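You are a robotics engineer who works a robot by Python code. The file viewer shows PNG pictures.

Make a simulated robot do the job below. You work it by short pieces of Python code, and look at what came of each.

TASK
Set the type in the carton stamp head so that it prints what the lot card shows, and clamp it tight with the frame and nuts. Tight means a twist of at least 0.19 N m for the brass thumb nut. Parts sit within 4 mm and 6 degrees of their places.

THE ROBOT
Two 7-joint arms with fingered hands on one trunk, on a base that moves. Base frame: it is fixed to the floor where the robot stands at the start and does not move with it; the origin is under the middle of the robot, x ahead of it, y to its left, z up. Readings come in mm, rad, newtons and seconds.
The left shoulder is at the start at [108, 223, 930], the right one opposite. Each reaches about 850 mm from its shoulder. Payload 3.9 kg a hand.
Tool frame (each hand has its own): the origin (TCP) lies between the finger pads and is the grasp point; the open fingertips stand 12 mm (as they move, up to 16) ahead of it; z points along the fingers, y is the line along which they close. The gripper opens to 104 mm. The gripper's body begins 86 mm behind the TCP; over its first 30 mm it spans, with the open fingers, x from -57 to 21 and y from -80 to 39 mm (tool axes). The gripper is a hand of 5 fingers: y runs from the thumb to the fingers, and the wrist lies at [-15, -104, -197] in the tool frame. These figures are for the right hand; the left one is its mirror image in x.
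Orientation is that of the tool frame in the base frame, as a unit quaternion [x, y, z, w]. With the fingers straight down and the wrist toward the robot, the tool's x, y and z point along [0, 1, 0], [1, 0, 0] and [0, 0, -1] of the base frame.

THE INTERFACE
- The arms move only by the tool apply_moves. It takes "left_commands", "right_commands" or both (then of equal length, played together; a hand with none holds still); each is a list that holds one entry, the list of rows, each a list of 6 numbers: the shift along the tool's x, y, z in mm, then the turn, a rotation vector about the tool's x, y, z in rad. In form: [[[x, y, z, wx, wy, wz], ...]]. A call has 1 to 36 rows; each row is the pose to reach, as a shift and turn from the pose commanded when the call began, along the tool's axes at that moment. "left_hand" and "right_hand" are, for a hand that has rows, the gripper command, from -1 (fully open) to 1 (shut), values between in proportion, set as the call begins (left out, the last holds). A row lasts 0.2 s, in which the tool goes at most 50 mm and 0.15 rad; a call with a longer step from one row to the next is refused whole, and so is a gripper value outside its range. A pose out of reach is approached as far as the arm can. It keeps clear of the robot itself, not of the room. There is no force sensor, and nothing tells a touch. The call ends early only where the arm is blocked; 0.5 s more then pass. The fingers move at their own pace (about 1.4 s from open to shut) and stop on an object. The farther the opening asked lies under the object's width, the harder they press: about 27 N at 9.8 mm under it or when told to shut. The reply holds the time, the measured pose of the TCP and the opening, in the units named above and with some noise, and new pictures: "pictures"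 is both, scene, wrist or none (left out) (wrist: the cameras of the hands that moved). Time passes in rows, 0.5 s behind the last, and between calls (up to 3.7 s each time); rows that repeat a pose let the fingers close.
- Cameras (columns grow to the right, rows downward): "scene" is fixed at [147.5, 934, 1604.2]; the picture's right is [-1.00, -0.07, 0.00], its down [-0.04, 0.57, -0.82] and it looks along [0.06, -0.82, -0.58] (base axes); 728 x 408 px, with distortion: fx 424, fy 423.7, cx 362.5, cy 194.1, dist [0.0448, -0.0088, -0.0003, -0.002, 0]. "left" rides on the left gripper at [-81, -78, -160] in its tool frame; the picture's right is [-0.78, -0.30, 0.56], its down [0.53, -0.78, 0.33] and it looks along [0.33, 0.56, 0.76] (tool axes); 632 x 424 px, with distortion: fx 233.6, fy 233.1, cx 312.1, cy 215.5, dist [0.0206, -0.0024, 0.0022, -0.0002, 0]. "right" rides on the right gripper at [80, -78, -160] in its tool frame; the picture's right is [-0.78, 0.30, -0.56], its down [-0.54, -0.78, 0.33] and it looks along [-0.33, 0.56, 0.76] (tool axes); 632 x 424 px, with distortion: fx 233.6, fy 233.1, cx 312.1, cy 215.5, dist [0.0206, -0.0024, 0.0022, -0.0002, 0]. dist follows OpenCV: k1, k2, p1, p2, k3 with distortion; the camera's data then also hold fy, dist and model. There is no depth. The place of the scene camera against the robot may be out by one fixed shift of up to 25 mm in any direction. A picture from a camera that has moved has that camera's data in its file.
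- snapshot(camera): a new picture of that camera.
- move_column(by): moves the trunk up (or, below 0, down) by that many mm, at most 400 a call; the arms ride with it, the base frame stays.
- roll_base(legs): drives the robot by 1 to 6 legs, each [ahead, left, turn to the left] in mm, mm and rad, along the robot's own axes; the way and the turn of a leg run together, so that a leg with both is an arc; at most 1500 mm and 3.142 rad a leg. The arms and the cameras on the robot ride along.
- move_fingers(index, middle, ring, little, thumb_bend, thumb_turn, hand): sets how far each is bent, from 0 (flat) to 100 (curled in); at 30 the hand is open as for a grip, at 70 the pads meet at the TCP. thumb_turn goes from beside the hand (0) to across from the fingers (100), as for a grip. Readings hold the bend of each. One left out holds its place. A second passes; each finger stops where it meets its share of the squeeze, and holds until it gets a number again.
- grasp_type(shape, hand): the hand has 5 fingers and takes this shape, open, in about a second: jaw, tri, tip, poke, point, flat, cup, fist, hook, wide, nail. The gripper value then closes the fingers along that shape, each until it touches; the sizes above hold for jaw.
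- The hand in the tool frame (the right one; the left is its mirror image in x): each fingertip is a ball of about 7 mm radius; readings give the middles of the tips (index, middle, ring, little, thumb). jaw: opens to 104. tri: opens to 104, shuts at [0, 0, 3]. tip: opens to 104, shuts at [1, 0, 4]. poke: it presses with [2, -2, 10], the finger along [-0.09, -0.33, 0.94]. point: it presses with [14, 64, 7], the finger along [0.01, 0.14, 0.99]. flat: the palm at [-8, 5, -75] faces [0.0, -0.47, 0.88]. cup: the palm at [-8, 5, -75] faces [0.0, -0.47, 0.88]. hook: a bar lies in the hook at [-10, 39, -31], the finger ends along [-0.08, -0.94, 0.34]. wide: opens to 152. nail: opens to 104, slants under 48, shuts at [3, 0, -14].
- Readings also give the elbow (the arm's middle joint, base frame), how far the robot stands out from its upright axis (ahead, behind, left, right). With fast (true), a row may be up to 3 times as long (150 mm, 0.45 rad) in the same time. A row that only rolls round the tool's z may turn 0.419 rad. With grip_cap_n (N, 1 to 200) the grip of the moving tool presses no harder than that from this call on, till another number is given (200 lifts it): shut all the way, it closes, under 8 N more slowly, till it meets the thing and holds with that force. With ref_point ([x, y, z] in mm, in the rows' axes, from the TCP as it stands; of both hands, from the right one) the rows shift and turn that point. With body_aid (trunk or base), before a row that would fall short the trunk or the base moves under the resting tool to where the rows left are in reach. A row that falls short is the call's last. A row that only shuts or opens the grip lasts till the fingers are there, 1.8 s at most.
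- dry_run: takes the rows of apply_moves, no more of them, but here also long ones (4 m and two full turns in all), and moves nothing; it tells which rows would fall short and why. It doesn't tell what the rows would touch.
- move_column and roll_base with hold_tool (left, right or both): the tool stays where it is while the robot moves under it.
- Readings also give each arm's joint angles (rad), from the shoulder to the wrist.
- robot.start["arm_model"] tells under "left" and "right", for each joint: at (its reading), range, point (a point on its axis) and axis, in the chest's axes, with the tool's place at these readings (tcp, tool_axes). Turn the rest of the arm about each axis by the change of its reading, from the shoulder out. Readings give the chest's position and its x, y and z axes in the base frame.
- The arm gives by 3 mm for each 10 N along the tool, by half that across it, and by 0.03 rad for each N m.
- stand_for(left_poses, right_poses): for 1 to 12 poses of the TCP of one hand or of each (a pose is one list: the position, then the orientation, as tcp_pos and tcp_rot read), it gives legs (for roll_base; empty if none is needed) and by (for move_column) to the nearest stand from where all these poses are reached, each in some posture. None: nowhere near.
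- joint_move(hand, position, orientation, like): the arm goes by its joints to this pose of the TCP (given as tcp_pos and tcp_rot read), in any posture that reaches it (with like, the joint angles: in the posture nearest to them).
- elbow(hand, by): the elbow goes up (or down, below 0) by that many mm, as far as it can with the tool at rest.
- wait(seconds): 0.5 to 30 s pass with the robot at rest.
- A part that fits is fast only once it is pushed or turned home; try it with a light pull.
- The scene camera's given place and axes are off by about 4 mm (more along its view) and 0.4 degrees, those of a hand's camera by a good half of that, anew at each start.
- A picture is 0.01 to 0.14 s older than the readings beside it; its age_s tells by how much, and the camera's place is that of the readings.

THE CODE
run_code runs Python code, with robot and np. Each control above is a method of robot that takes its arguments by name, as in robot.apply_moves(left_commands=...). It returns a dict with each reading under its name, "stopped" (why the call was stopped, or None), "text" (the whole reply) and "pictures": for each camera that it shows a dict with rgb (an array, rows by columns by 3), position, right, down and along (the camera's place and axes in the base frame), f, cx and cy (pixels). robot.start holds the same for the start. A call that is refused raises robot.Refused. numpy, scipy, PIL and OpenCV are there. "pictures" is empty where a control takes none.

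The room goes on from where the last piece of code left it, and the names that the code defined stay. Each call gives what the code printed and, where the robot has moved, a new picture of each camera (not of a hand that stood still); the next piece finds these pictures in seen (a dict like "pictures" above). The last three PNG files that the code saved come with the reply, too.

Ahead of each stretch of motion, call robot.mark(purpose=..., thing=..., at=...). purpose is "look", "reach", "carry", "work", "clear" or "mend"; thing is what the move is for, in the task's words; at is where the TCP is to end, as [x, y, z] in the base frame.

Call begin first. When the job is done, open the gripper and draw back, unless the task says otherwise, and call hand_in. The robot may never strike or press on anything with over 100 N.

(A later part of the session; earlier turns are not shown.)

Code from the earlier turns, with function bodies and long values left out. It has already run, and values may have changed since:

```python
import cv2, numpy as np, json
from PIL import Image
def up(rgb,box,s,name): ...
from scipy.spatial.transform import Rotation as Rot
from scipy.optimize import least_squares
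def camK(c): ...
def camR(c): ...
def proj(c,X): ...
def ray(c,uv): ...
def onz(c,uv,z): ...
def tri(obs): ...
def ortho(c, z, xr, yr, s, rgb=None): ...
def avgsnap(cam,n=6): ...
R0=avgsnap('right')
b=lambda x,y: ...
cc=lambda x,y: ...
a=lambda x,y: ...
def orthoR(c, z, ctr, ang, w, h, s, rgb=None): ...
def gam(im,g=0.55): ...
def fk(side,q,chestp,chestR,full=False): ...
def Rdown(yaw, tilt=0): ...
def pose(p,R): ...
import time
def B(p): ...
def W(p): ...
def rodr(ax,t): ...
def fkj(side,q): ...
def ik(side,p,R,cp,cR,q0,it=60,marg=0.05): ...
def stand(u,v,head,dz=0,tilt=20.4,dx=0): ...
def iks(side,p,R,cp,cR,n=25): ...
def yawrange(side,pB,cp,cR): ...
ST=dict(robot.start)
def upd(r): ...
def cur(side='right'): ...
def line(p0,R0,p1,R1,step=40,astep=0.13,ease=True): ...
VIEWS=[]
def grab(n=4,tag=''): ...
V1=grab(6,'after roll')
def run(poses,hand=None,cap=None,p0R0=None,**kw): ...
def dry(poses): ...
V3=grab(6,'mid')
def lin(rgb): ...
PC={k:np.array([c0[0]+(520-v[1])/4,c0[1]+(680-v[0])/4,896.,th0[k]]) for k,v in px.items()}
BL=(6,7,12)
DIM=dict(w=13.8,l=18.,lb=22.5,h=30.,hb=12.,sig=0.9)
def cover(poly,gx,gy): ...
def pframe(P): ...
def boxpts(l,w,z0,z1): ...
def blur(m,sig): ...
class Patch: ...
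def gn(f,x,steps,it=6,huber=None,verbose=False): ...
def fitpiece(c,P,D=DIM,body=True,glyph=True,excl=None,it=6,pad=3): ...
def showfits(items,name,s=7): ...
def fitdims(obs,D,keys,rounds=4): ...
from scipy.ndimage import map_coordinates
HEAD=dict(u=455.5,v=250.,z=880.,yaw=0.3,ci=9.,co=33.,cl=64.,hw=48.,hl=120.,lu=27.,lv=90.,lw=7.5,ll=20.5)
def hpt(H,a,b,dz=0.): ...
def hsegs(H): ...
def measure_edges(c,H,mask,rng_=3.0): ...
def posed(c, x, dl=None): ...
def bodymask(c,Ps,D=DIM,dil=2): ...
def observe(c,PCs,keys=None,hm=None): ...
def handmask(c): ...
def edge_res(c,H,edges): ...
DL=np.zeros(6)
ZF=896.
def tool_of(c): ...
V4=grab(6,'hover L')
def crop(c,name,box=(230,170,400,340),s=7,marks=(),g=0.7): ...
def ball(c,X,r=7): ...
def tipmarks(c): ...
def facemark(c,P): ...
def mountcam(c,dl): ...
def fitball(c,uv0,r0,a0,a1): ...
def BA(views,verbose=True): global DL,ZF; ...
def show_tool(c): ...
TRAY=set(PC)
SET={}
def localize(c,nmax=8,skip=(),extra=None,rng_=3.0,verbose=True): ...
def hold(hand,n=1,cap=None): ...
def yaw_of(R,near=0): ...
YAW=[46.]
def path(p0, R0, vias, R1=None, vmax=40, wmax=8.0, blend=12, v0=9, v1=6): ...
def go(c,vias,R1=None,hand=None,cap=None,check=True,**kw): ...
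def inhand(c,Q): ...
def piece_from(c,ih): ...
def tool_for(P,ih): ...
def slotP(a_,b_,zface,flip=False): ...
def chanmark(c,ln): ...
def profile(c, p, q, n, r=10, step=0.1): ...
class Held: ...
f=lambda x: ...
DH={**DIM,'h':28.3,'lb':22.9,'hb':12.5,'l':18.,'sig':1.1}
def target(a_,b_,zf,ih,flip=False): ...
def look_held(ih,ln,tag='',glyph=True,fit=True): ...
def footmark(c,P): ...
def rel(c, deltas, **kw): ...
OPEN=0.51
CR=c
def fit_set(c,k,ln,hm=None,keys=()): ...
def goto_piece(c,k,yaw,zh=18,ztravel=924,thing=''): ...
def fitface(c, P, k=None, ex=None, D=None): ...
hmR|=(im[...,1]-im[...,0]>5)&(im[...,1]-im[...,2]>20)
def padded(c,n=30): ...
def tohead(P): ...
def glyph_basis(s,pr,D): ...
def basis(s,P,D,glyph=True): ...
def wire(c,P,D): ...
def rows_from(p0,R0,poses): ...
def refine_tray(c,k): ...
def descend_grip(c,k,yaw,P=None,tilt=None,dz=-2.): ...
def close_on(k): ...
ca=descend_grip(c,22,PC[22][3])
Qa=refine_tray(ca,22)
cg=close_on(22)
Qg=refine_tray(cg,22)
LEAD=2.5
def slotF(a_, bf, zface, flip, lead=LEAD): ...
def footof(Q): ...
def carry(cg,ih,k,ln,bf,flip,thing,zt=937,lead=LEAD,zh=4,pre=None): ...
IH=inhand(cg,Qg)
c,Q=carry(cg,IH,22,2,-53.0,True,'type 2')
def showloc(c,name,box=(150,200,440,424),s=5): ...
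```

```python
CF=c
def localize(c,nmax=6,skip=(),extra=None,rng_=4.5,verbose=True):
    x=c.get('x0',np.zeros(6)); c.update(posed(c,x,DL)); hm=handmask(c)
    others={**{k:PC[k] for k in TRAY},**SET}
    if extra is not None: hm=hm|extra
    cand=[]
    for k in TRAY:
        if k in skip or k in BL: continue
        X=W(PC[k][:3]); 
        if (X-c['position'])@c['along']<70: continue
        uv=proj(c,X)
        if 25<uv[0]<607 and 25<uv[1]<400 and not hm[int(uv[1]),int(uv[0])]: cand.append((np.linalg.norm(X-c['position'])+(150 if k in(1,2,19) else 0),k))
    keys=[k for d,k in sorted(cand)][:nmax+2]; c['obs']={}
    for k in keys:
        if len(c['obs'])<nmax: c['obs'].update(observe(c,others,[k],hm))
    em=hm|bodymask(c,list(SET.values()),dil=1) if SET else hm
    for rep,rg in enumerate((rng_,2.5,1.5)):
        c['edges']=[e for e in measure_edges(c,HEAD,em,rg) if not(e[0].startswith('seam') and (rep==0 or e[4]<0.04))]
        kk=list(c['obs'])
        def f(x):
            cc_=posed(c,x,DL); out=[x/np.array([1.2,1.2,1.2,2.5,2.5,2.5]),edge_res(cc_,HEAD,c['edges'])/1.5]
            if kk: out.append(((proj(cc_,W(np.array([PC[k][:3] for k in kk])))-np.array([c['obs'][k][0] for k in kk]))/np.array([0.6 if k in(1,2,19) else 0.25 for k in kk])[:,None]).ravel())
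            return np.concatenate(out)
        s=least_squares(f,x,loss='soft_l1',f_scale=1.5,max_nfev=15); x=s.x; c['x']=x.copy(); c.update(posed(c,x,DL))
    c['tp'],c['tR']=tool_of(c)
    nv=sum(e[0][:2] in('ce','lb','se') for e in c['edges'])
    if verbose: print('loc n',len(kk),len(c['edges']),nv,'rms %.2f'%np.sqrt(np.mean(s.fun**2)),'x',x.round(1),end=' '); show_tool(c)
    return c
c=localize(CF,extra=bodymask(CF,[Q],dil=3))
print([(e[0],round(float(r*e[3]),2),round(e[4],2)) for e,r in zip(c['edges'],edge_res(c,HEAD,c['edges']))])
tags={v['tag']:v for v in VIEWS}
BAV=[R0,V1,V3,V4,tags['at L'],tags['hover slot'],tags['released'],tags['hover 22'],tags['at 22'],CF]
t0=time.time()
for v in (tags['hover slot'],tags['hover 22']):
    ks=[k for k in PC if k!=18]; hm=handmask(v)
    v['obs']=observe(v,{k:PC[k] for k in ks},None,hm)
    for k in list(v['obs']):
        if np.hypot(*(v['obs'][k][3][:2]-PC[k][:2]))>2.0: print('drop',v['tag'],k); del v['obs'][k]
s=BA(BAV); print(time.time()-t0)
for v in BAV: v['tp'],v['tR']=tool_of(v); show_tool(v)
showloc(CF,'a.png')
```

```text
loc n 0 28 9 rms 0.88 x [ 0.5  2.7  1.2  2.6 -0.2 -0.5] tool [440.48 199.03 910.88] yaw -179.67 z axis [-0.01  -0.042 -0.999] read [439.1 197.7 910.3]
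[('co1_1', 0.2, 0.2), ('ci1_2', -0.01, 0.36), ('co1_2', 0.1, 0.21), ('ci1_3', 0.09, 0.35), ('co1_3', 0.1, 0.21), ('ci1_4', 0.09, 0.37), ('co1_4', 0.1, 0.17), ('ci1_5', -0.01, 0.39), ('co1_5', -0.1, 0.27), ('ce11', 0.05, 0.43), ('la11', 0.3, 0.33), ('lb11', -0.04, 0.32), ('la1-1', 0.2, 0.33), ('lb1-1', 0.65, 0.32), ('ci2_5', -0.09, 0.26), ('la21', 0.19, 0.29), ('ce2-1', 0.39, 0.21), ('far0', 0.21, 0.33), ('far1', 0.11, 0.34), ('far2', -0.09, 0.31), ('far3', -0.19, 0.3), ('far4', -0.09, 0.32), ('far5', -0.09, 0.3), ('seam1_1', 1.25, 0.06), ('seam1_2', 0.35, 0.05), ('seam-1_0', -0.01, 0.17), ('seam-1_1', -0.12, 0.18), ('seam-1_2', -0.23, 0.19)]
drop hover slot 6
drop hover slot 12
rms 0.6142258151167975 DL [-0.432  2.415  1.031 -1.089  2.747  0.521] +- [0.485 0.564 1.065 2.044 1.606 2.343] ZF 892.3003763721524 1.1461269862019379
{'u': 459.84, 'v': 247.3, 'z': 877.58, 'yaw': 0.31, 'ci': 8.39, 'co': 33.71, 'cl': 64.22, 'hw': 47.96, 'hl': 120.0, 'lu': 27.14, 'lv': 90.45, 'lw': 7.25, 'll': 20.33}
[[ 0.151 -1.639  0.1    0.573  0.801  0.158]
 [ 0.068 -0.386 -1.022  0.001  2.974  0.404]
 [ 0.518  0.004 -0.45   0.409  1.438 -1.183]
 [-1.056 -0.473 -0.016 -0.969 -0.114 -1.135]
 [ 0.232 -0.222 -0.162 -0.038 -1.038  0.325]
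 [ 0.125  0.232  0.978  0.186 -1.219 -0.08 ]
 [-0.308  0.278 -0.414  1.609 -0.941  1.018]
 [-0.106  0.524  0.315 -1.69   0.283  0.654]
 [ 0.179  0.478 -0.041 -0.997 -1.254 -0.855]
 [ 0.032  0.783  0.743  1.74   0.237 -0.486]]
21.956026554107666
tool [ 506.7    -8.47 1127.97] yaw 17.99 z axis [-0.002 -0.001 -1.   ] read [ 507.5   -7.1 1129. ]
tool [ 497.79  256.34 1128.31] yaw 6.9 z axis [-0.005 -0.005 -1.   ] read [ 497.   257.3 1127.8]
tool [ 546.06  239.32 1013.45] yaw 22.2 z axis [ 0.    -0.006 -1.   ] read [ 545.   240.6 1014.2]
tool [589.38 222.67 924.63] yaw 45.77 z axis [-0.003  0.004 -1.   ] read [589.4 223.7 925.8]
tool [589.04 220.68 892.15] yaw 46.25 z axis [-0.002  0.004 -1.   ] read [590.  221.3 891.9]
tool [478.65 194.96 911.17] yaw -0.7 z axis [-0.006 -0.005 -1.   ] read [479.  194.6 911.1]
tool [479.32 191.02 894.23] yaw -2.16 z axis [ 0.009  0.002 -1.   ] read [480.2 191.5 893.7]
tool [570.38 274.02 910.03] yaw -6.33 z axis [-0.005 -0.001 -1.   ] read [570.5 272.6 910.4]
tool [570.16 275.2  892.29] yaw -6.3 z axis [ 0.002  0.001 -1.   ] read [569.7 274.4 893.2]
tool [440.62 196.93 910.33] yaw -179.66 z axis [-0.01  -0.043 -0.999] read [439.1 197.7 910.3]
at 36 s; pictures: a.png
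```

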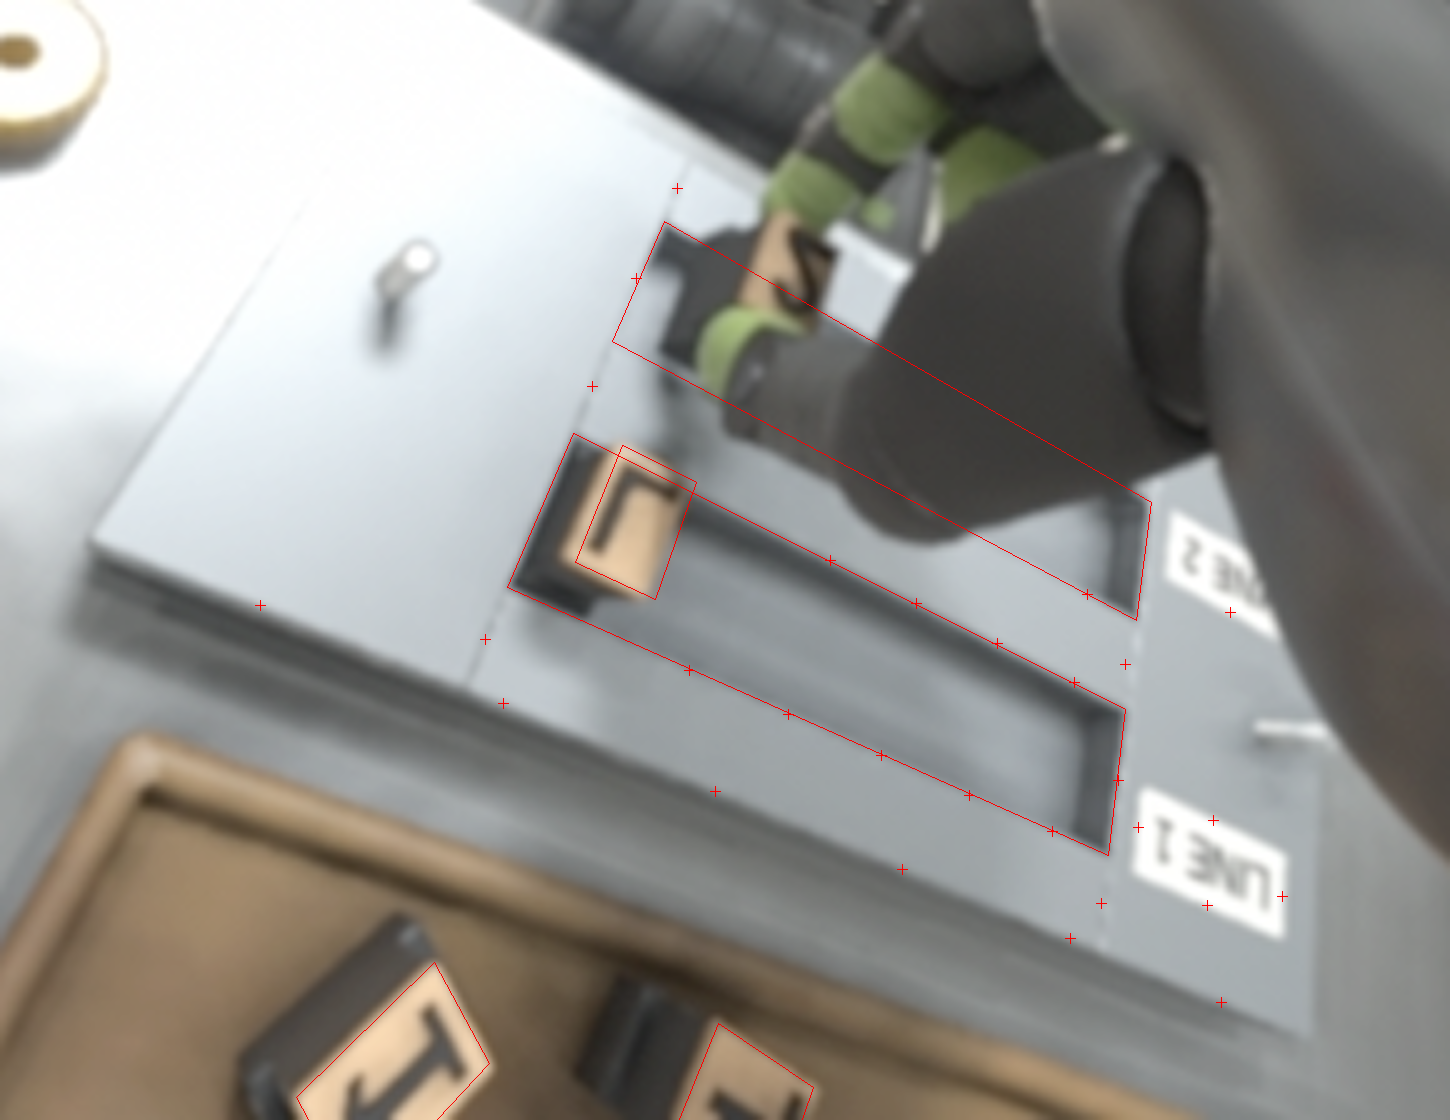

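```python
ZS=HEAD['z']+17.5; SET[18]=slotP(20.8,-56.3,ZS)
def green(c,d=1):
    im=c['rgb'].astype(int); g=((im[...,1]-im[...,0]>4)&(im[...,1]-im[...,2]>15)).astype(np.uint8)
    return cv2.dilate(g,np.ones((2*d+1,2*d+1),np.uint8))>0
P1,e1,pa1=fitface(CR,SET[18],18,hmR); P2,e2,pa2=fitface(CF,SET[18],18); print(tohead(P1),P1[3],e1,tohead(P2),P2[3],e2)
X,e=tri([(CR,proj(CR,W(P1[:3]))),(CF,proj(CF,W(P2[:3])))]); print(tohead(B(X)),X[2]-HEAD['z'],e)
showfits([(pa1,P1,DIM,True),(pa2,P2,DIM,True)],'b.png',10)
TRAY.add(22); cg=localize(cg,skip=(22,)); Qg=refine_tray(cg,22); TRAY.discard(22); IH=inhand(cg,Qg); print(IH[0])
c=CF; Q=piece_from(c,IH); print('by grip',footof(Q).round(2))
def Held_res(s,P,D,glyph=True,full=False):
    o,R=pframe(P); c=s.c; pr=lambda X:proj(c,X@R.T+o); cv=lambda X:cover(pr(X),s.gx,s.gy)
    face=cv(boxpts(D['l'],D['w'],0,0)[:4]); neck=cv(boxpts(D['l'],D['w'],0,D['hb']-D['h'])); base=cv(boxpts(D['lb'],D['w'],D['hb']-D['h'],-D['h']))
    top=cv(boxpts(D['lb'],D['w'],D['hb']-D['h'],0)[:4])
    allb=np.maximum(neck,base); ix=s.idx*(1-neck); bg=(1-allb)*(1-s.idx)
    xx=(s.gx-s.gx.mean())/20; yy=(s.gy-s.gy.mean())/20; bd=np.clip(allb-face,0,1)*(1-ix)
    L=[face,face*xx,face*yy,bd,bd*xx,bd*yy,np.clip(top-neck,0,1)*(1-ix),ix,ix*xx,ix*yy,bg,bg*xx,bg*yy]+[bg*q for q in s.st]+[bg*q[0] for q in s.ot if not q[2]]
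    if glyph: L+=glyph_basis(s,pr,D)
    else:
        end=cv(boxpts(D['l'],D['w'],0,D['hb']-D['h'])[[2,3,6,7]]); L.append(end)
    Bs=np.stack([blur(x.astype(np.float32),D['sig']) for x in L],-1)
    w=s.wt[:,None]; A=Bs[s.m].astype(float)*w; y=s.I[s.m].astype(float)*w
    co=np.linalg.solve(A.T@A+1e-2*np.eye(A.shape[1]),A.T@y)
    if full: return Bs@co
    return (A@co-y).ravel()
Held.res=Held_res
def fit_held(c,Q,ln,k,name='a.png'):
    g=k not in BL; hp=Held(c,Q,ln,list(SET.values()),D=DH)
    x,e=gn(lambda x:hp.res(np.r_[x[0],x[1],Q[2],x[2],Q[4:]],DH,g),[Q[0],Q[1],Q[3]],[.15,.15,.8],6); Q1=np.r_[x[0],x[1],Q[2],x[2],Q[4:]]
    x,e2=gn(lambda x:hp.res(np.r_[x[0],x[1],Q[2],x[2:]],DH,g),np.r_[Q1[0],Q1[1],Q1[3:]],[.15,.15,.8,.5,.5],6); Q2=np.r_[x[0],x[1],Q[2],x[2:]]
    print('foot fit3',footof(Q1).round(2),'e %.4f'%e,' fit5',footof(Q2).round(2),'e %.4f'%e2)
    if name:
        a2=hp.res(Q2,DH,g,True)*hp.m[...,None]; a2=cv2.resize((np.clip(a2,0,1)**(0.55/2.2)*255).astype(np.uint8),None,fx=9,fy=9,interpolation=cv2.INTER_NEAREST)
        a1=crop(c,None,box=(255,210,345,300),s=9,g=.55,marks=wire(c,Q2,DH)[::2]+[chanmark(c,ln)]+[facemark(c,P) for P in SET.values()])
        a2=np.pad(a2,((0,max(0,a1.shape[0]-a2.shape[0])),(0,0),(0,0)))[:a1.shape[0]]
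        Image.fromarray(np.hstack([a1,a2])).save(name)
    return Q1,Q2
Q1,Q2=fit_held(c,Q,2,22)
```

```text
[ 21.212 -55.499] -0.6803366506591614 0.03439122207009827 [ 20.836 -55.961] -1.043239602129808 0.11279614944477008
[ 21.032 -55.729] 17.396038335289973 [array([0.1, 0.3]), array([0.1, 0.4])]
loc n 6 20 5 rms 0.73 x [ 0.2  0.6  0.  -1.4 -2.1 -1.4] tool [570.26 275.34 892.57] yaw -6.32 z axis [ 0.003  0.001 -1.   ] read [569.8 274.4 893.4]
piece 22 [571.71 274.45 892.3   -7.3 ] was [571.44 274.16 892.3   -6.28] e 0.013
[-0.716  1.533  0.273]
by grip [-21.23 -50.77   3.69  -0.94   2.4    0.4 ]
foot fit3 [-20.35 -50.95   3.69   2.43   2.42   0.25] e 0.0900  fit5 [-19.28 -51.39   3.78   1.19   3.42  -3.77] e 0.0846
at 36 s; pictures: b.png, a.png
```

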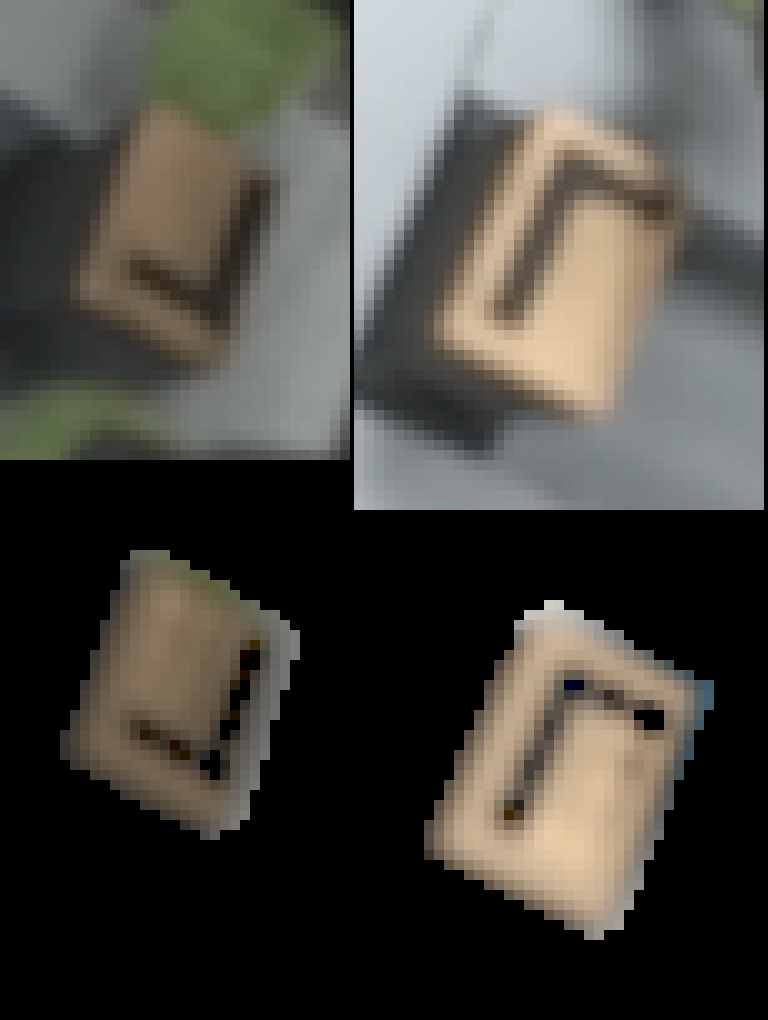

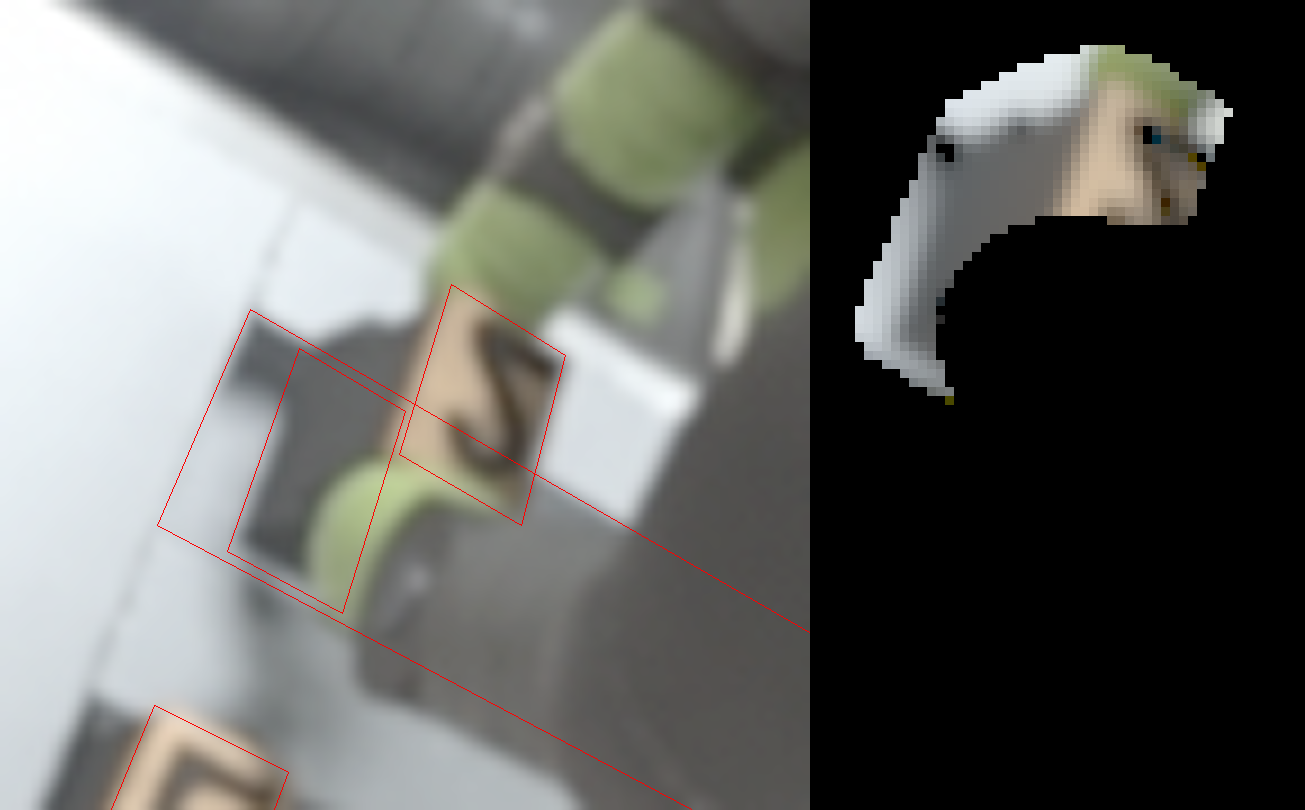

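```python
def thumbmask(c,r=10.0):
    m=np.zeros((424,632),np.uint8); p,Rt=c['tp'],c['tR']; X=c['tips'][4]
    cv2.fillConvexPoly(m,cv2.convexHull(np.round(np.vstack([ball(c,p+Rt@X,r),ball(c,p+Rt@(X+[0,-10,-20]),r)])).astype(np.int32)),1); return m>0
def track(c1,ih1,c2,ih2=None,blank=False):
    # where the piece that sat at ih1 in picture c1 sits in picture c2 (its height in the hand kept)
    ih2=ih2 or ih1
    A,Bq=np.meshgrid(np.arange(-7.5,7.6,.5),np.arange(-5.5,8.6,.5)) if not blank else np.meshgrid(np.arange(-7.5,11.1,.5),np.arange(-5,9.6,.5))
    X=np.stack([A.ravel(),Bq.ravel(),np.full(A.size,0. if blank else DIM['g'])],1)
    def uvof(c,ih,x=(0,0,0)):
        R=ih[1]@Rot.from_euler('z',np.radians(x[2])).as_matrix(); o=ih[0]+ih[1]@[x[0],x[1],0]
        return proj(c,(X@R.T+o)@c['tR'].T+c['tp'])
    G=[np.log(cv2.GaussianBlur(c['rgb'][200:310,250:360].astype(np.float32).mean(-1),(0,0),.5)+8) for c in (c1,c2)]
    smp=lambda g,uv:map_coordinates(g,[uv[:,1]-200,uv[:,0]-250],order=3,mode='nearest')
    u1=uvof(c1,ih1); u2=uvof(c2,ih2); ok=np.ones(len(X),bool)
    for c,u in ((c1,u1),(c2,u2)):
        ui=u.round().astype(int); ok&=~thumbmask(c)[ui[:,1],ui[:,0]]
    y=smp(G[0],u1)[ok]; a_,b_=X[ok,0]/7,X[ok,1]/7
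    Pl=np.stack([a_*0+1,a_,b_,a_*a_,a_*b_,b_*b_],1); Qm=np.linalg.qr(Pl)[0]; hp=lambda v:v-Qm@(Qm.T@v)
    y=hp(y); y/=np.linalg.norm(y)
    def f(x):
        z=hp(smp(G[1],uvof(c2,ih2,x))[ok]); return z/np.linalg.norm(z)-y
    best=min(((np.sum(f((dx,dy,0))**2),dx,dy) for dx in (-2,-1,0,1,2) for dy in (-1,0,1)))
    s=least_squares(f,[best[1],best[2],0.],diff_step=None,x_scale=[1,1,8]); x=s.x
    print('track along,across,turn',x.round(2),'corr %.3f'%(1-s.cost))
    return (ih2[0]+ih2[1]@[x[0],x[1],0], ih2[1]@Rot.from_euler('z',np.radians(x[2])).as_matrix()),x
TRAY.add(22); ca=localize(ca,skip=(22,)); Qa=refine_tray(ca,22); TRAY.discard(22)
Pa=PC[22].copy(); Pa[:2]=(Pa[:2]+Qa[:2])/2
iha=inhand(ca,Pa); ihg,_=track(ca,iha,cg,inhand(cg,Pa)); print(ihg[0],IH[0])
ihf,_=track(cg,ihg,CF); print(footof(piece_from(CF,ihg)).round(2),footof(piece_from(CF,ihf)).round(2))
ihf2,_=track(ca,iha,CF,ihg); print(footof(piece_from(CF,ihf2)).round(2))
tags={v['tag']:v for v in VIEWS}
for t in ('grip L','in slot','seated'): tags[t].update(posed(tags[t],tags[t]['x'],DL)); tags[t]['tp'],tags[t]['tR']=tool_of(tags[t])
ihL=inhand(tags['at L'],PC[18]); i2,_=track(tags['at L'],ihL,tags['grip L'])
for t in ('hover slot','in slot','seated'): track(tags['grip L'],i2,tags[t])
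```

```text
loc n 6 20 5 rms 0.68 x [ 0.2  0.6  0.  -1.  -1.7 -1.3] tool [570.14 275.25 892.39] yaw -6.32 z axis [ 0.002  0.001 -1.   ] read [569.7 274.4 893.2]
piece 22 [571.71 274.28 892.3   -7.7 ] was [571.44 274.16 892.3   -6.28] e 0.018
track along,across,turn [-0.03  0.02 -0.  ] corr 0.963
[-0.938  1.393  0.272] [-0.716  1.533  0.273]
track along,across,turn [0.01 0.01 0.  ] corr 0.831
[-21.1  -50.55   3.68   0.08   2.4    0.4 ] [-21.11 -50.56   3.68   0.08   2.4    0.4 ]
track along,across,turn [-0.07  0.02  0.  ] corr 0.896
[-21.02 -50.57   3.68   0.08   2.4    0.4 ]
track along,across,turn [ 2.14 -0.   -0.01] corr 0.762
track along,across,turn [0.04 0.   0.  ] corr 0.924
track along,across,turn [-0.72  0.11  0.  ] corr 0.948
track along,across,turn [-0.79  0.27 -0.  ] corr 0.961
at 36 s; pictures: none, as the robot has not moved
```

```python
def track(c1,ih1,c2,ih2=None,blank=False):
    ih2=ih2 or ih1
    A,Bq=np.meshgrid(np.arange(-7.5,7.6,.5),np.arange(-5.5,8.6,.5)) if not blank else np.meshgrid(np.arange(-7.5,11.1,.5),np.arange(-5,9.6,.5))
    X=np.stack([A.ravel(),Bq.ravel(),np.full(A.size,0. if blank else DIM['g'])],1)
    def uvof(c,ih,x=(0,0,0)):
        R=ih[1]@Rot.from_euler('z',np.radians(x[2])).as_matrix(); o=ih[0]+ih[1]@[x[0],x[1],0]
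        return proj(c,(X@R.T+o)@c['tR'].T+c['tp'])
    G=[np.log(cv2.GaussianBlur(c['rgb'][200:310,250:360].astype(float).mean(-1),(0,0),.5)+8) for c in (c1,c2)]
    smp=lambda g,uv:map_coordinates(g,[uv[:,1]-200,uv[:,0]-250],order=3,mode='nearest')
    u1=uvof(c1,ih1); u2=uvof(c2,ih2); ok=np.ones(len(X),bool)
    for c,u in ((c1,u1),(c2,u2)):
        ui=u.round().astype(int); ok&=~thumbmask(c)[ui[:,1],ui[:,0]]
    y=smp(G[0],u1)[ok]; a_,b_=X[ok,0]/7,X[ok,1]/7
    Pl=np.stack([a_*0+1,a_,b_,a_*a_,a_*b_,b_*b_],1); Qm=np.linalg.qr(Pl)[0]; hp=lambda v:v-Qm@(Qm.T@v)
    y=hp(y); y/=np.linalg.norm(y)
    def f(x):
        z=hp(smp(G[1],uvof(c2,ih2,x))[ok]); return z/np.linalg.norm(z)-y
    best=min(((np.sum(f((dx,dy,0))**2),dx,dy) for dx in (-2,-1,0,1,2) for dy in (-1,0,1)))
    x,e=gn(f,[best[1],best[2],0.],[.1,.1,.6],12)
    print('track along,across,turn',x.round(2),'corr %.3f'%(1-np.sum(f(x)**2)/2))
    return (ih2[0]+ih2[1]@[x[0],x[1],0], ih2[1]@Rot.from_euler('z',np.radians(x[2])).as_matrix()),x
ihg,_=track(ca,iha,cg,inhand(cg,Pa)); ihf,_=track(cg,ihg,CF); print(footof(piece_from(CF,ihf)).round(2))
i2,_=track(tags['at L'],ihL,tags['grip L'])
for t in ('hover slot','in slot','seated'): track(tags['grip L'],i2,tags[t])
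FLOOR=-11.3
def insert(c,ih,ln,b_end,flip,b_in=None,lead=LEAD,da=0.,yawfix=True):
    Q=piece_from(c,ih); F=footof(Q); a_=(21 if ln==1 else -21)+da; b_in=F[1] if b_in is None else b_in
    def T(bf,dz):
        P=slotF(a_,bf,HEAD['z']+DH['h']+dz,flip,lead)
        if not yawfix: P[3]=Q[3]
        return tool_for(P,ih)
    ps=[T(b_in,max(1.5,F[2]-2)),T(b_in,-1.),T(b_in,-6),T(b_in,FLOOR+1.3),T((b_in+b_end)/2,FLOOR+1.3),T(b_end,FLOOR+1.3),T(b_end,FLOOR+.3)]
    if abs(b_in-b_end)<1.5: ps=ps[:4]+ps[-1:]
    run(ps,p0R0=(c['tp'],c['tR'])); YAW[0]=yaw_of(ps[-1][1],YAW[0])
    c2,Q2=look_held(ih,ln,'seat'); print('foot by grip',footof(Q2).round(2),'want',a_,b_end); return c2,Q2
IH=ihf
c2,Q2=insert(CF,IH,2,-57.9,True)
ihs,_=track(CF,IH,c2); print(footof(piece_from(c2,ihs)).round(2))
Image.fromarray(np.hstack([crop(x,None,box=(260,215,340,295),s=9,g=.55,marks=m) for x,m in ((c2,[]),(c2,wire(c2,Q2,DH)+[chanmark(c2,2)]))])).save('a.png')
```

```text
track along,across,turn [-0.19  0.16  1.84] corr 0.978
track along,across,turn [ 0.1   0.07 -2.66] corr 0.857
[-21.03 -50.76   3.69  -0.73   2.4    0.4 ]
track along,across,turn [ 3.36 -0.16 -0.74] corr 0.918
track along,across,turn [0.25 0.19 2.54] corr 0.956
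track along,across,turn [-0.68  0.31 -0.35] corr 0.956
track along,across,turn [-0.69  0.31  0.42] corr 0.959
t 37.9 B [439.8 190.4 897.3] err [-0.7  0.6  1.6] rot err deg [-0.29 -0.22 -0.16] gap 15.6 tips [-0.8, 14.6, 3.2] [1.2, -13.3, 2.6] q [2.578, 0.738, -1.96, 1.71, 2.59, -1.957, -2.025] stopped None
loc n 0 23 5 rms 0.66 x [ 1.2  1.   0.6  0.5 -0.3 -1.2] tool [440.45 189.68 896.24] yaw -179.12 z axis [ 0.002 -0.048 -0.999] read [439.8 190.4 897.3]
foot by grip [-20.9  -58.16 -10.42  -0.21   2.68  -0.29] want -21.0 -57.9
track along,across,turn [ 0.08  0.08 -1.25] corr 0.991
[-20.98 -58.24 -10.42  -1.46   2.68  -0.29]
at 38 s; pictures: scene, right, a.png
```

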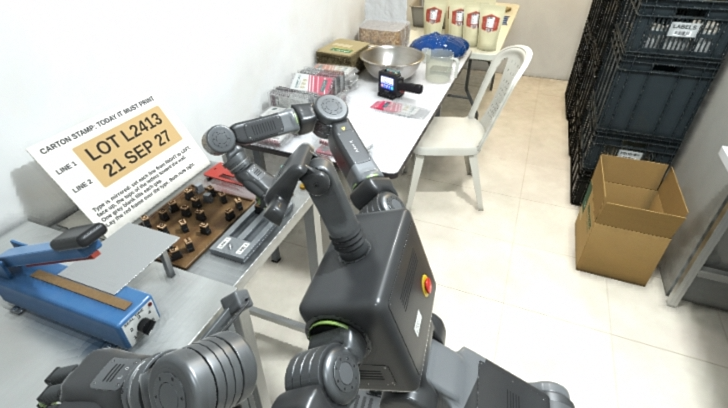

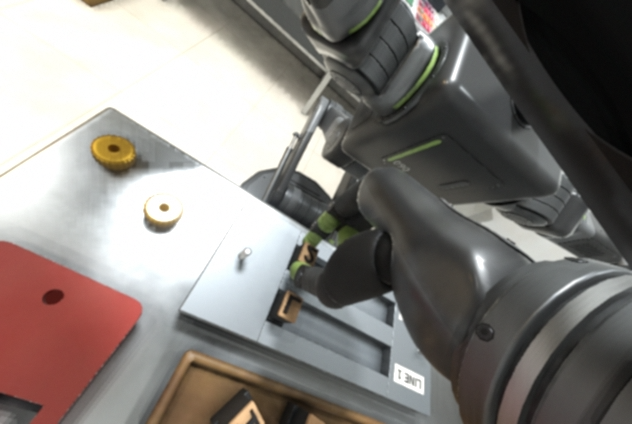

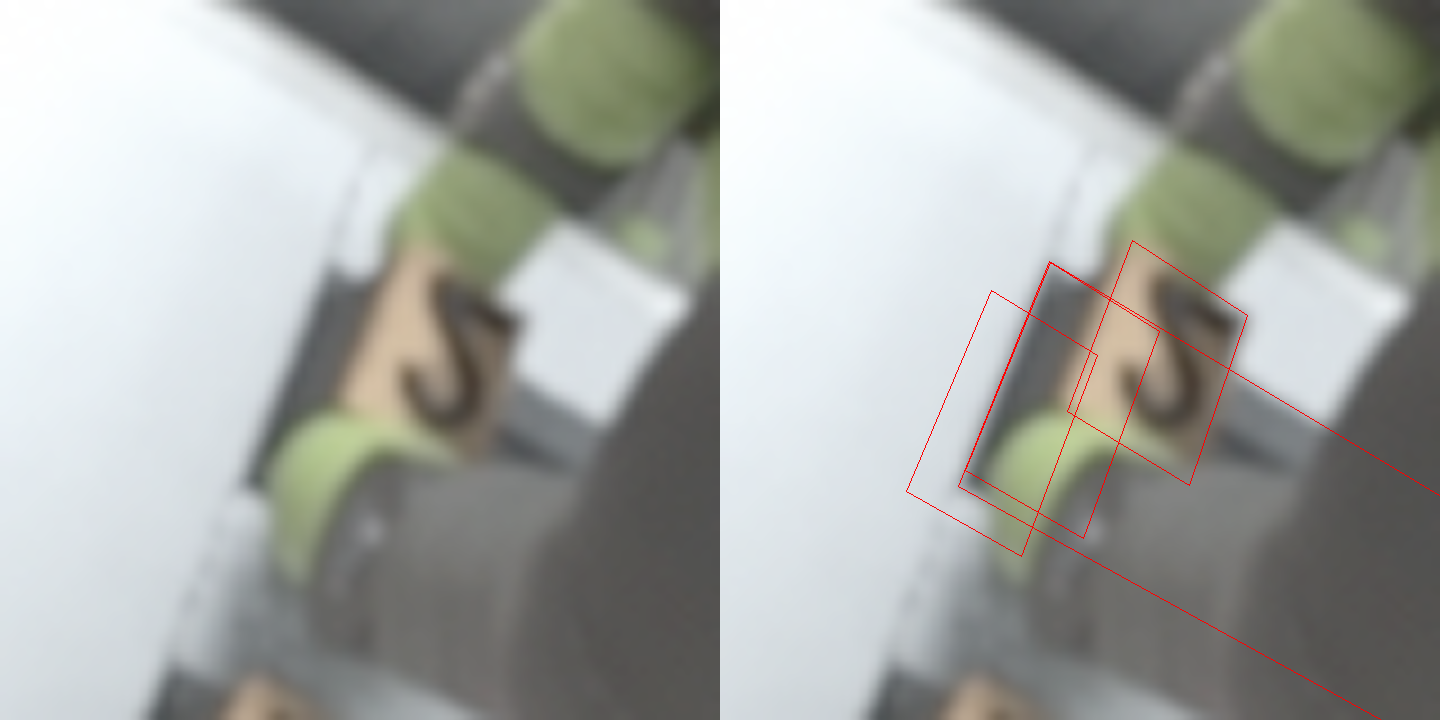

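```python
def release(k,ln,Q,ih,cprev,thing,opn=None):
    robot.mark(purpose='clear',thing=thing,at=list(map(float,cprev['tp'])))
    hold(OPEN if opn is None else opn,1)
    c=localize(grab(4,f'rel {k}'),extra=bodymask(cprev,[Q],dil=3),nmax=5)
    flip=abs((Q[3]+180)%360-180)>90
    F=footof(Q); P0=slotP(21 if ln==1 else -21,F[1]+.7,ZS,flip)
    ihr,_=track(cprev,ih,c,inhand(c,P0),blank=k in BL); Pt=piece_from(c,ihr)
    ex=thumbmask(c,10.5)|green(c,0)
    Pf,e,pa=fitface(c,Pt,k,ex); print('settled: by letter',tohead(Pt).round(2),round((Pt[3]-HEAD['yaw']+90)%180-90,1),' by face',tohead(Pf).round(2),round((Pf[3]-HEAD['yaw']+90)%180-90,1))
    SET[k]=np.r_[Pt[:2],ZS,P0[3]]; return c
cr=release(22,2,Q2,IH,c2,'type 2')
a1=crop(cr,None,box=(250,215,340,335),s=8,g=.55,marks=[chanmark(cr,1),chanmark(cr,2)]+[facemark(cr,P) for P in SET.values()]); a0=crop(cr,None,box=(250,215,340,335),s=8,g=.55)
Image.fromarray(np.hstack([a0,a1])).save('a.png')
c=goto_piece(cr,24,PC[24][3],thing='type 1')
Q=refine_tray(c,24)
showloc(c,'b.png',box=(150,170,440,424),s=4)
```

```text
t 39.4 B [439.7 190.2 897.2] err [-0.  -0.2 -0.1] rot err deg [-0.25  0.04 -0.16] gap 26.7 tips [-0.2, 19.6, 4.2] [-0.2, -19.9, 2.6] q [2.578, 0.738, -1.96, 1.71, 2.59, -1.957, -2.023] stopped None
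loc n 0 21 4 rms 0.46 x [ 1.2  0.8  0.6  0.8 -0.1 -1.4] tool [440.49 189.34 896.18] yaw -179.16 z axis [ 0.002 -0.048 -0.999] read [439.7 190.2 897.2]
track along,across,turn [-0.21 -0.43  1.04] corr 0.972
settled: by letter [-20.79 -57.03] 1.0  by face [-20.67 -58.41] 2.0
t 46.5 B [547.3 191.2 912. ] err [-0.1 -0.3  1.7] rot err deg [ 0.16 -0.02 -0.07] gap 26.8 tips [-0.2, 19.6, 4.2] [-0.2, -19.9, 2.6] q [2.635, 0.808, -1.822, 2.012, 1.491, -1.773, 1.763] stopped None
33 rows
loc n 6 16 3 rms 0.66 x [-0.4 -0.2 -0.1 -1.3 -0.3  1.9] tool [546.85 192.51 910.17] yaw -32.48 z axis [-0.002  0.001 -1.   ] read [547.3 191.2 912. ]
piece 24 [548.91 191.26 892.3  -32.45] was [548.39 190.82 892.3  -32.52] e 0.020
at 46 s; pictures: scene, right, a.png, b.png
```

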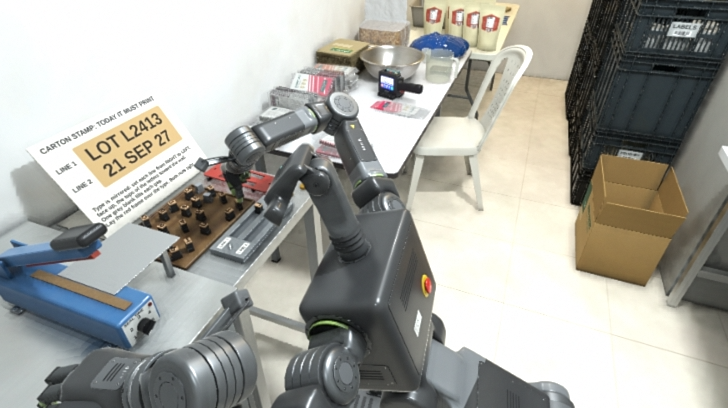

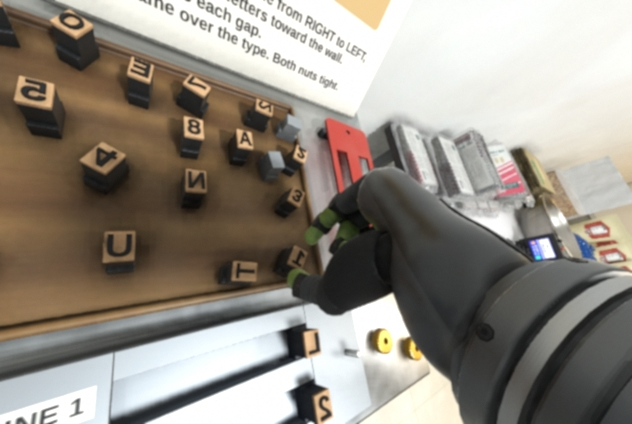

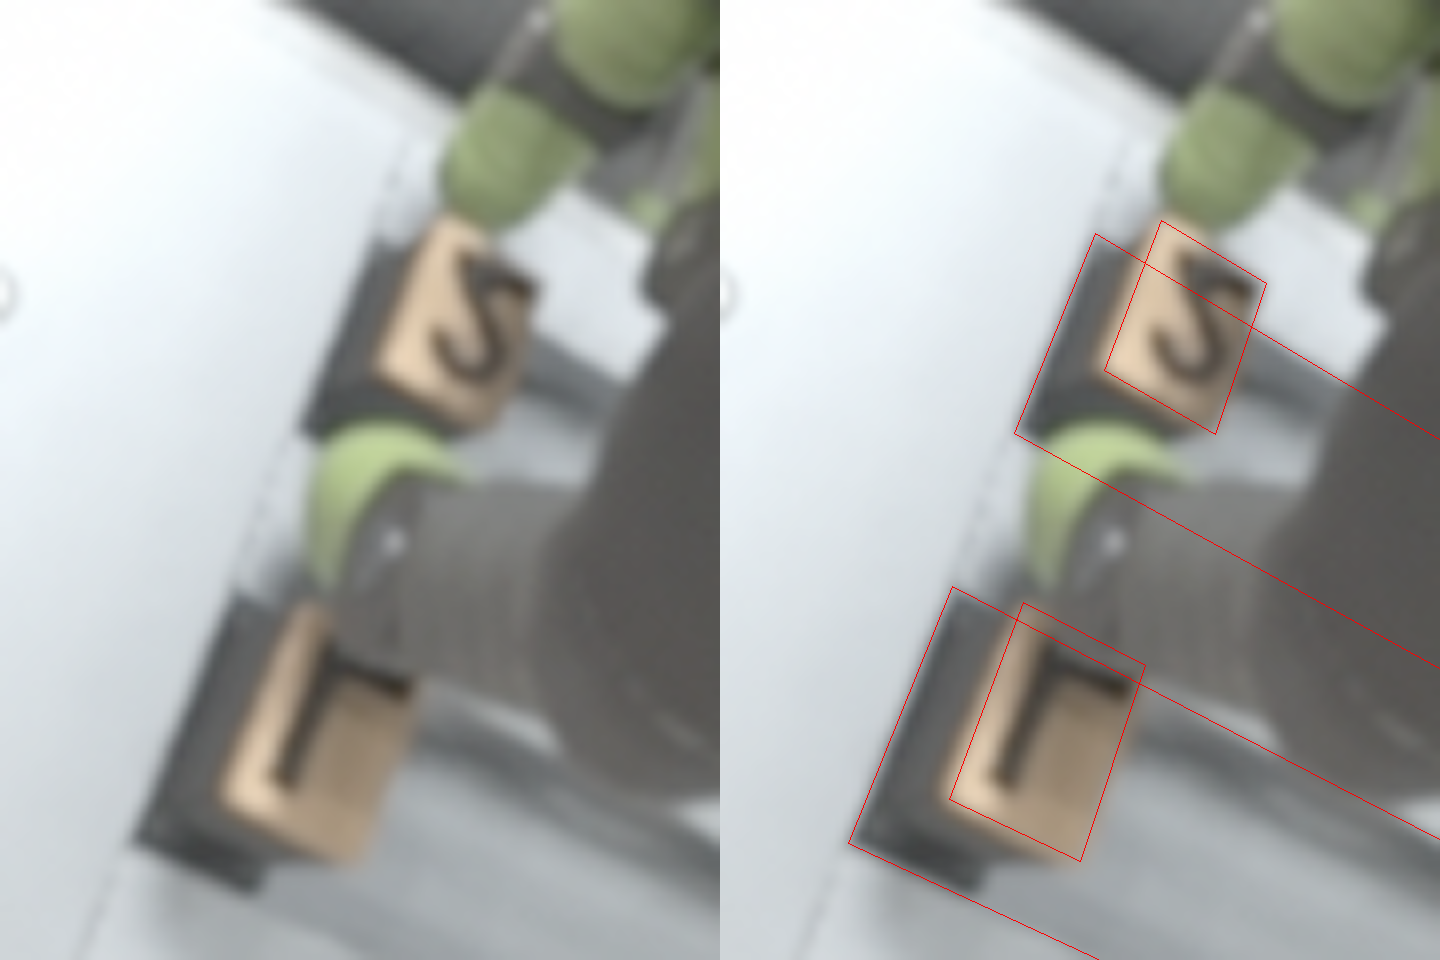

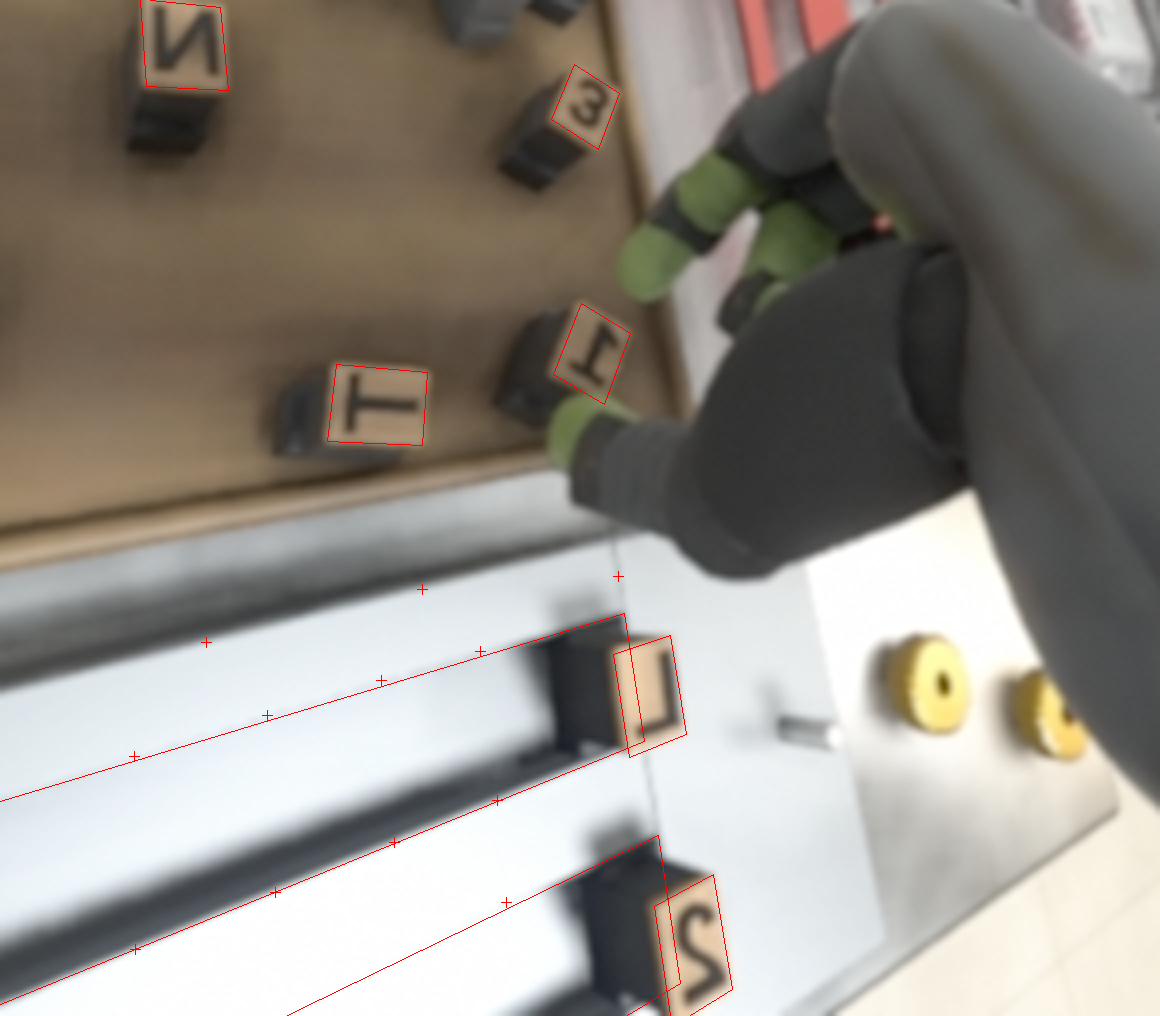

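```python
_track=track
def track(c1,ih1,c2,ih2=None,blank=False):
    ih2=ih2 or ih1
    A,Bq=np.meshgrid(np.arange(-7.5,7.6,.5),np.arange(-5.5,8.6,.5)) if not blank else np.meshgrid(np.arange(-7.5,11.1,.5),np.arange(-5,9.6,.5))
    X=np.stack([A.ravel(),Bq.ravel(),np.full(A.size,0. if blank else DIM['g'])],1)
    def uvof(c,ih,x=(0,0,0)):
        R=ih[1]@Rot.from_euler('z',np.radians(x[2])).as_matrix(); o=ih[0]+ih[1]@[x[0],x[1],0]
        return proj(c,(X@R.T+o)@c['tR'].T+c['tp'])
    G=[np.log(cv2.GaussianBlur(c['rgb'][200:310,250:360].astype(float).mean(-1),(0,0),.5)+8) for c in (c1,c2)]
    smp=lambda g,uv:map_coordinates(g,[uv[:,1]-200,uv[:,0]-250],order=3,mode='nearest')
    u1=uvof(c1,ih1); u2=uvof(c2,ih2); ok=np.ones(len(X),bool)
    for c,u in ((c1,u1),(c2,u2)):
        ui=u.round().astype(int); ok&=~thumbmask(c)[ui[:,1],ui[:,0]]
    y=smp(G[0],u1)[ok]; a_,b_=X[ok,0]/7,X[ok,1]/7
    Pl=np.stack([a_*0+1,a_,b_,a_*a_,a_*b_,b_*b_],1); Qm=np.linalg.qr(Pl)[0]; hp=lambda v:v-Qm@(Qm.T@v)
    y=hp(y); y/=np.linalg.norm(y)
    def f(x):
        z=hp(smp(G[1],uvof(c2,ih2,x))[ok]); return z/np.linalg.norm(z)-y
    best=min(((np.sum(f((dx,dy,0))**2),dx,dy) for dx in (-2,-1,0,1,2) for dy in (-1,0,1)))
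    x,e=gn(lambda x:f(np.r_[x,0]),best[1:],[.1,.1],12); x3,e=gn(f,np.r_[x,0],[.1,.1,.6],12)
    print('  track along,across',x.round(2),'corr %.3f'%(1-np.sum(f(np.r_[x,0])**2)/2),'free',x3.round(2))
    return (ih2[0]+ih2[1]@[x[0],x[1],0], ih2[1]),x3
def pick(c,k,yaw,tilt=None):
    Q=refine_tray(c,k); P=PC[k].copy(); P[:2]=(P[:2]+Q[:2])/2; P[3]=yaw
    ca=descend_grip(c,k,yaw,P,tilt,dz=-1.5); Qa=refine_tray(ca,k)
    Pa=P.copy(); Pa[:2]=(PC[k][:2]+2*Qa[:2])/3
    if np.hypot(*(Qa[:2]-Q[:2]))>1.5: print('WARNING piece moved?')
    cg=close_on(k); ihg,_=track(ca,inhand(ca,Pa),cg,inhand(cg,Pa),blank=k in BL); print('in hand',ihg[0].round(2))
    im=np.hstack([crop(x,None,box=(265,220,335,290),s=7,g=.55,marks=[facemark(x,q)]) for x,q in ((ca,Pa),(cg,piece_from(cg,ihg)))])
    if not 13<ST['right_finger_gap']<19.5: Image.fromarray(im).save('a.png'); raise RuntimeError('grip width')
    return cg,ihg,im
def over(cg,ihg,k,ln,bf,flip,thing,im=None,**kw):
    c,Q=carry(cg,ihg,k,ln,bf,flip,thing,**kw)
    ih,_=track(cg,ihg,c,blank=k in BL); Q=piece_from(c,ih); print('foot tracked',footof(Q).round(2))
    fit_held(c,Q,ln,k,None)
    mk=wire(c,Q,DH)[::2]+[chanmark(c,ln)]+[facemark(c,P) for P in SET.values()]
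    im2=np.hstack([crop(c,None,box=(265,220,335,290),s=7,g=.55,marks=m) for m in ([],mk)])
    Image.fromarray(im2 if im is None else np.vstack([im,im2])).save('a.png'); return c,ih
cg,ihg,im=pick(c,24,PC[24][3])
c,IH=over(cg,ihg,24,2,-39.0,False,'type 1',im)
```

```text
piece 24 [548.91 191.26 892.3  -32.45] was [548.39 190.82 892.3  -32.52] e 0.020
t 47.4 B [547.9 190.3 890.9] err [ 0.3 -1.4  0.1] rot err deg [0.   0.   0.04] gap 26.8 tips [-0.2, 19.6, 4.2] [-0.2, -19.9, 2.6] q [2.601, 0.822, -1.836, 2.046, 1.454, -1.752, 1.791] stopped None
loc n 6 9 1 rms 3.73 x [ 0.4  1.   0.4  2.9 -2.   2.3] tool [547.74 191.2  890.22] yaw -32.43 z axis [-0.003  0.002 -1.   ] read [547.9 190.3 890.9]
off target (tool axes) [-0.35  0.44  0.58]
piece 24 [549.28 191.83 892.3  -32.02] was [548.39 190.82 892.3  -32.52] e 0.026
t 49.0 B [547.7 190.3 891.1] err [-0.2 -0.1  0.2] rot err deg [0. 0. 0.] gap 15.5 tips [1.2, 12.2, 3.8] [0.0, -15.2, 2.5] q [2.601, 0.822, -1.836, 2.046, 1.454, -1.752, 1.791] stopped None
loc n 6 9 2 rms 3.74 x [ 0.4  1.1  0.4  2.1 -1.8  2.6] tool [547.61 191.19 890.53] yaw -32.4 z axis [-0.002  0.001 -1.   ] read [547.7 190.3 891.1]
  track along,across [-0.46 -0.32] corr 0.984 free [-0.5  -0.32  1.2 ]
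in hand [ 0.67  0.53 -1.77]
t 51.7 B [438.8 210.4 908.9] err [0.2 1.7 0.3] rot err deg [-0.14 -0.31 -0.24] gap 14.6 tips [1.2, 12.2, 3.8] [0.0, -15.2, 2.5] q [2.656, 1.009, -1.59, 2.389, 1.627, -1.681, 1.445] stopped None
11 rows
loc n 5 35 9 rms 0.56 x [-1.2  0.8  0.8  0.6  0.   0.7] tool [437.09 208.49 908.77] yaw 0.29 z axis [ 0.002 -0.048 -0.999] read [438.8 210.4 908.9]
foot by grip [-22.33 -39.31   4.16  -0.15   2.72  -0.23] want [-21.   -39.     4.03   0.     2.5   -0.01]
  track along,across [0.08 0.3 ] corr 0.985 free [0.07 0.3  0.25]
foot tracked [-22.25 -39.     4.14  -0.15   2.72  -0.23]
foot fit3 [-23.18 -39.15   4.14   0.47   2.72  -0.26] e 0.0207  fit5 [-22.81 -39.89   4.19   1.09   4.2   -0.17] e 0.0198
at 52 s; pictures: scene, right, a.png
```

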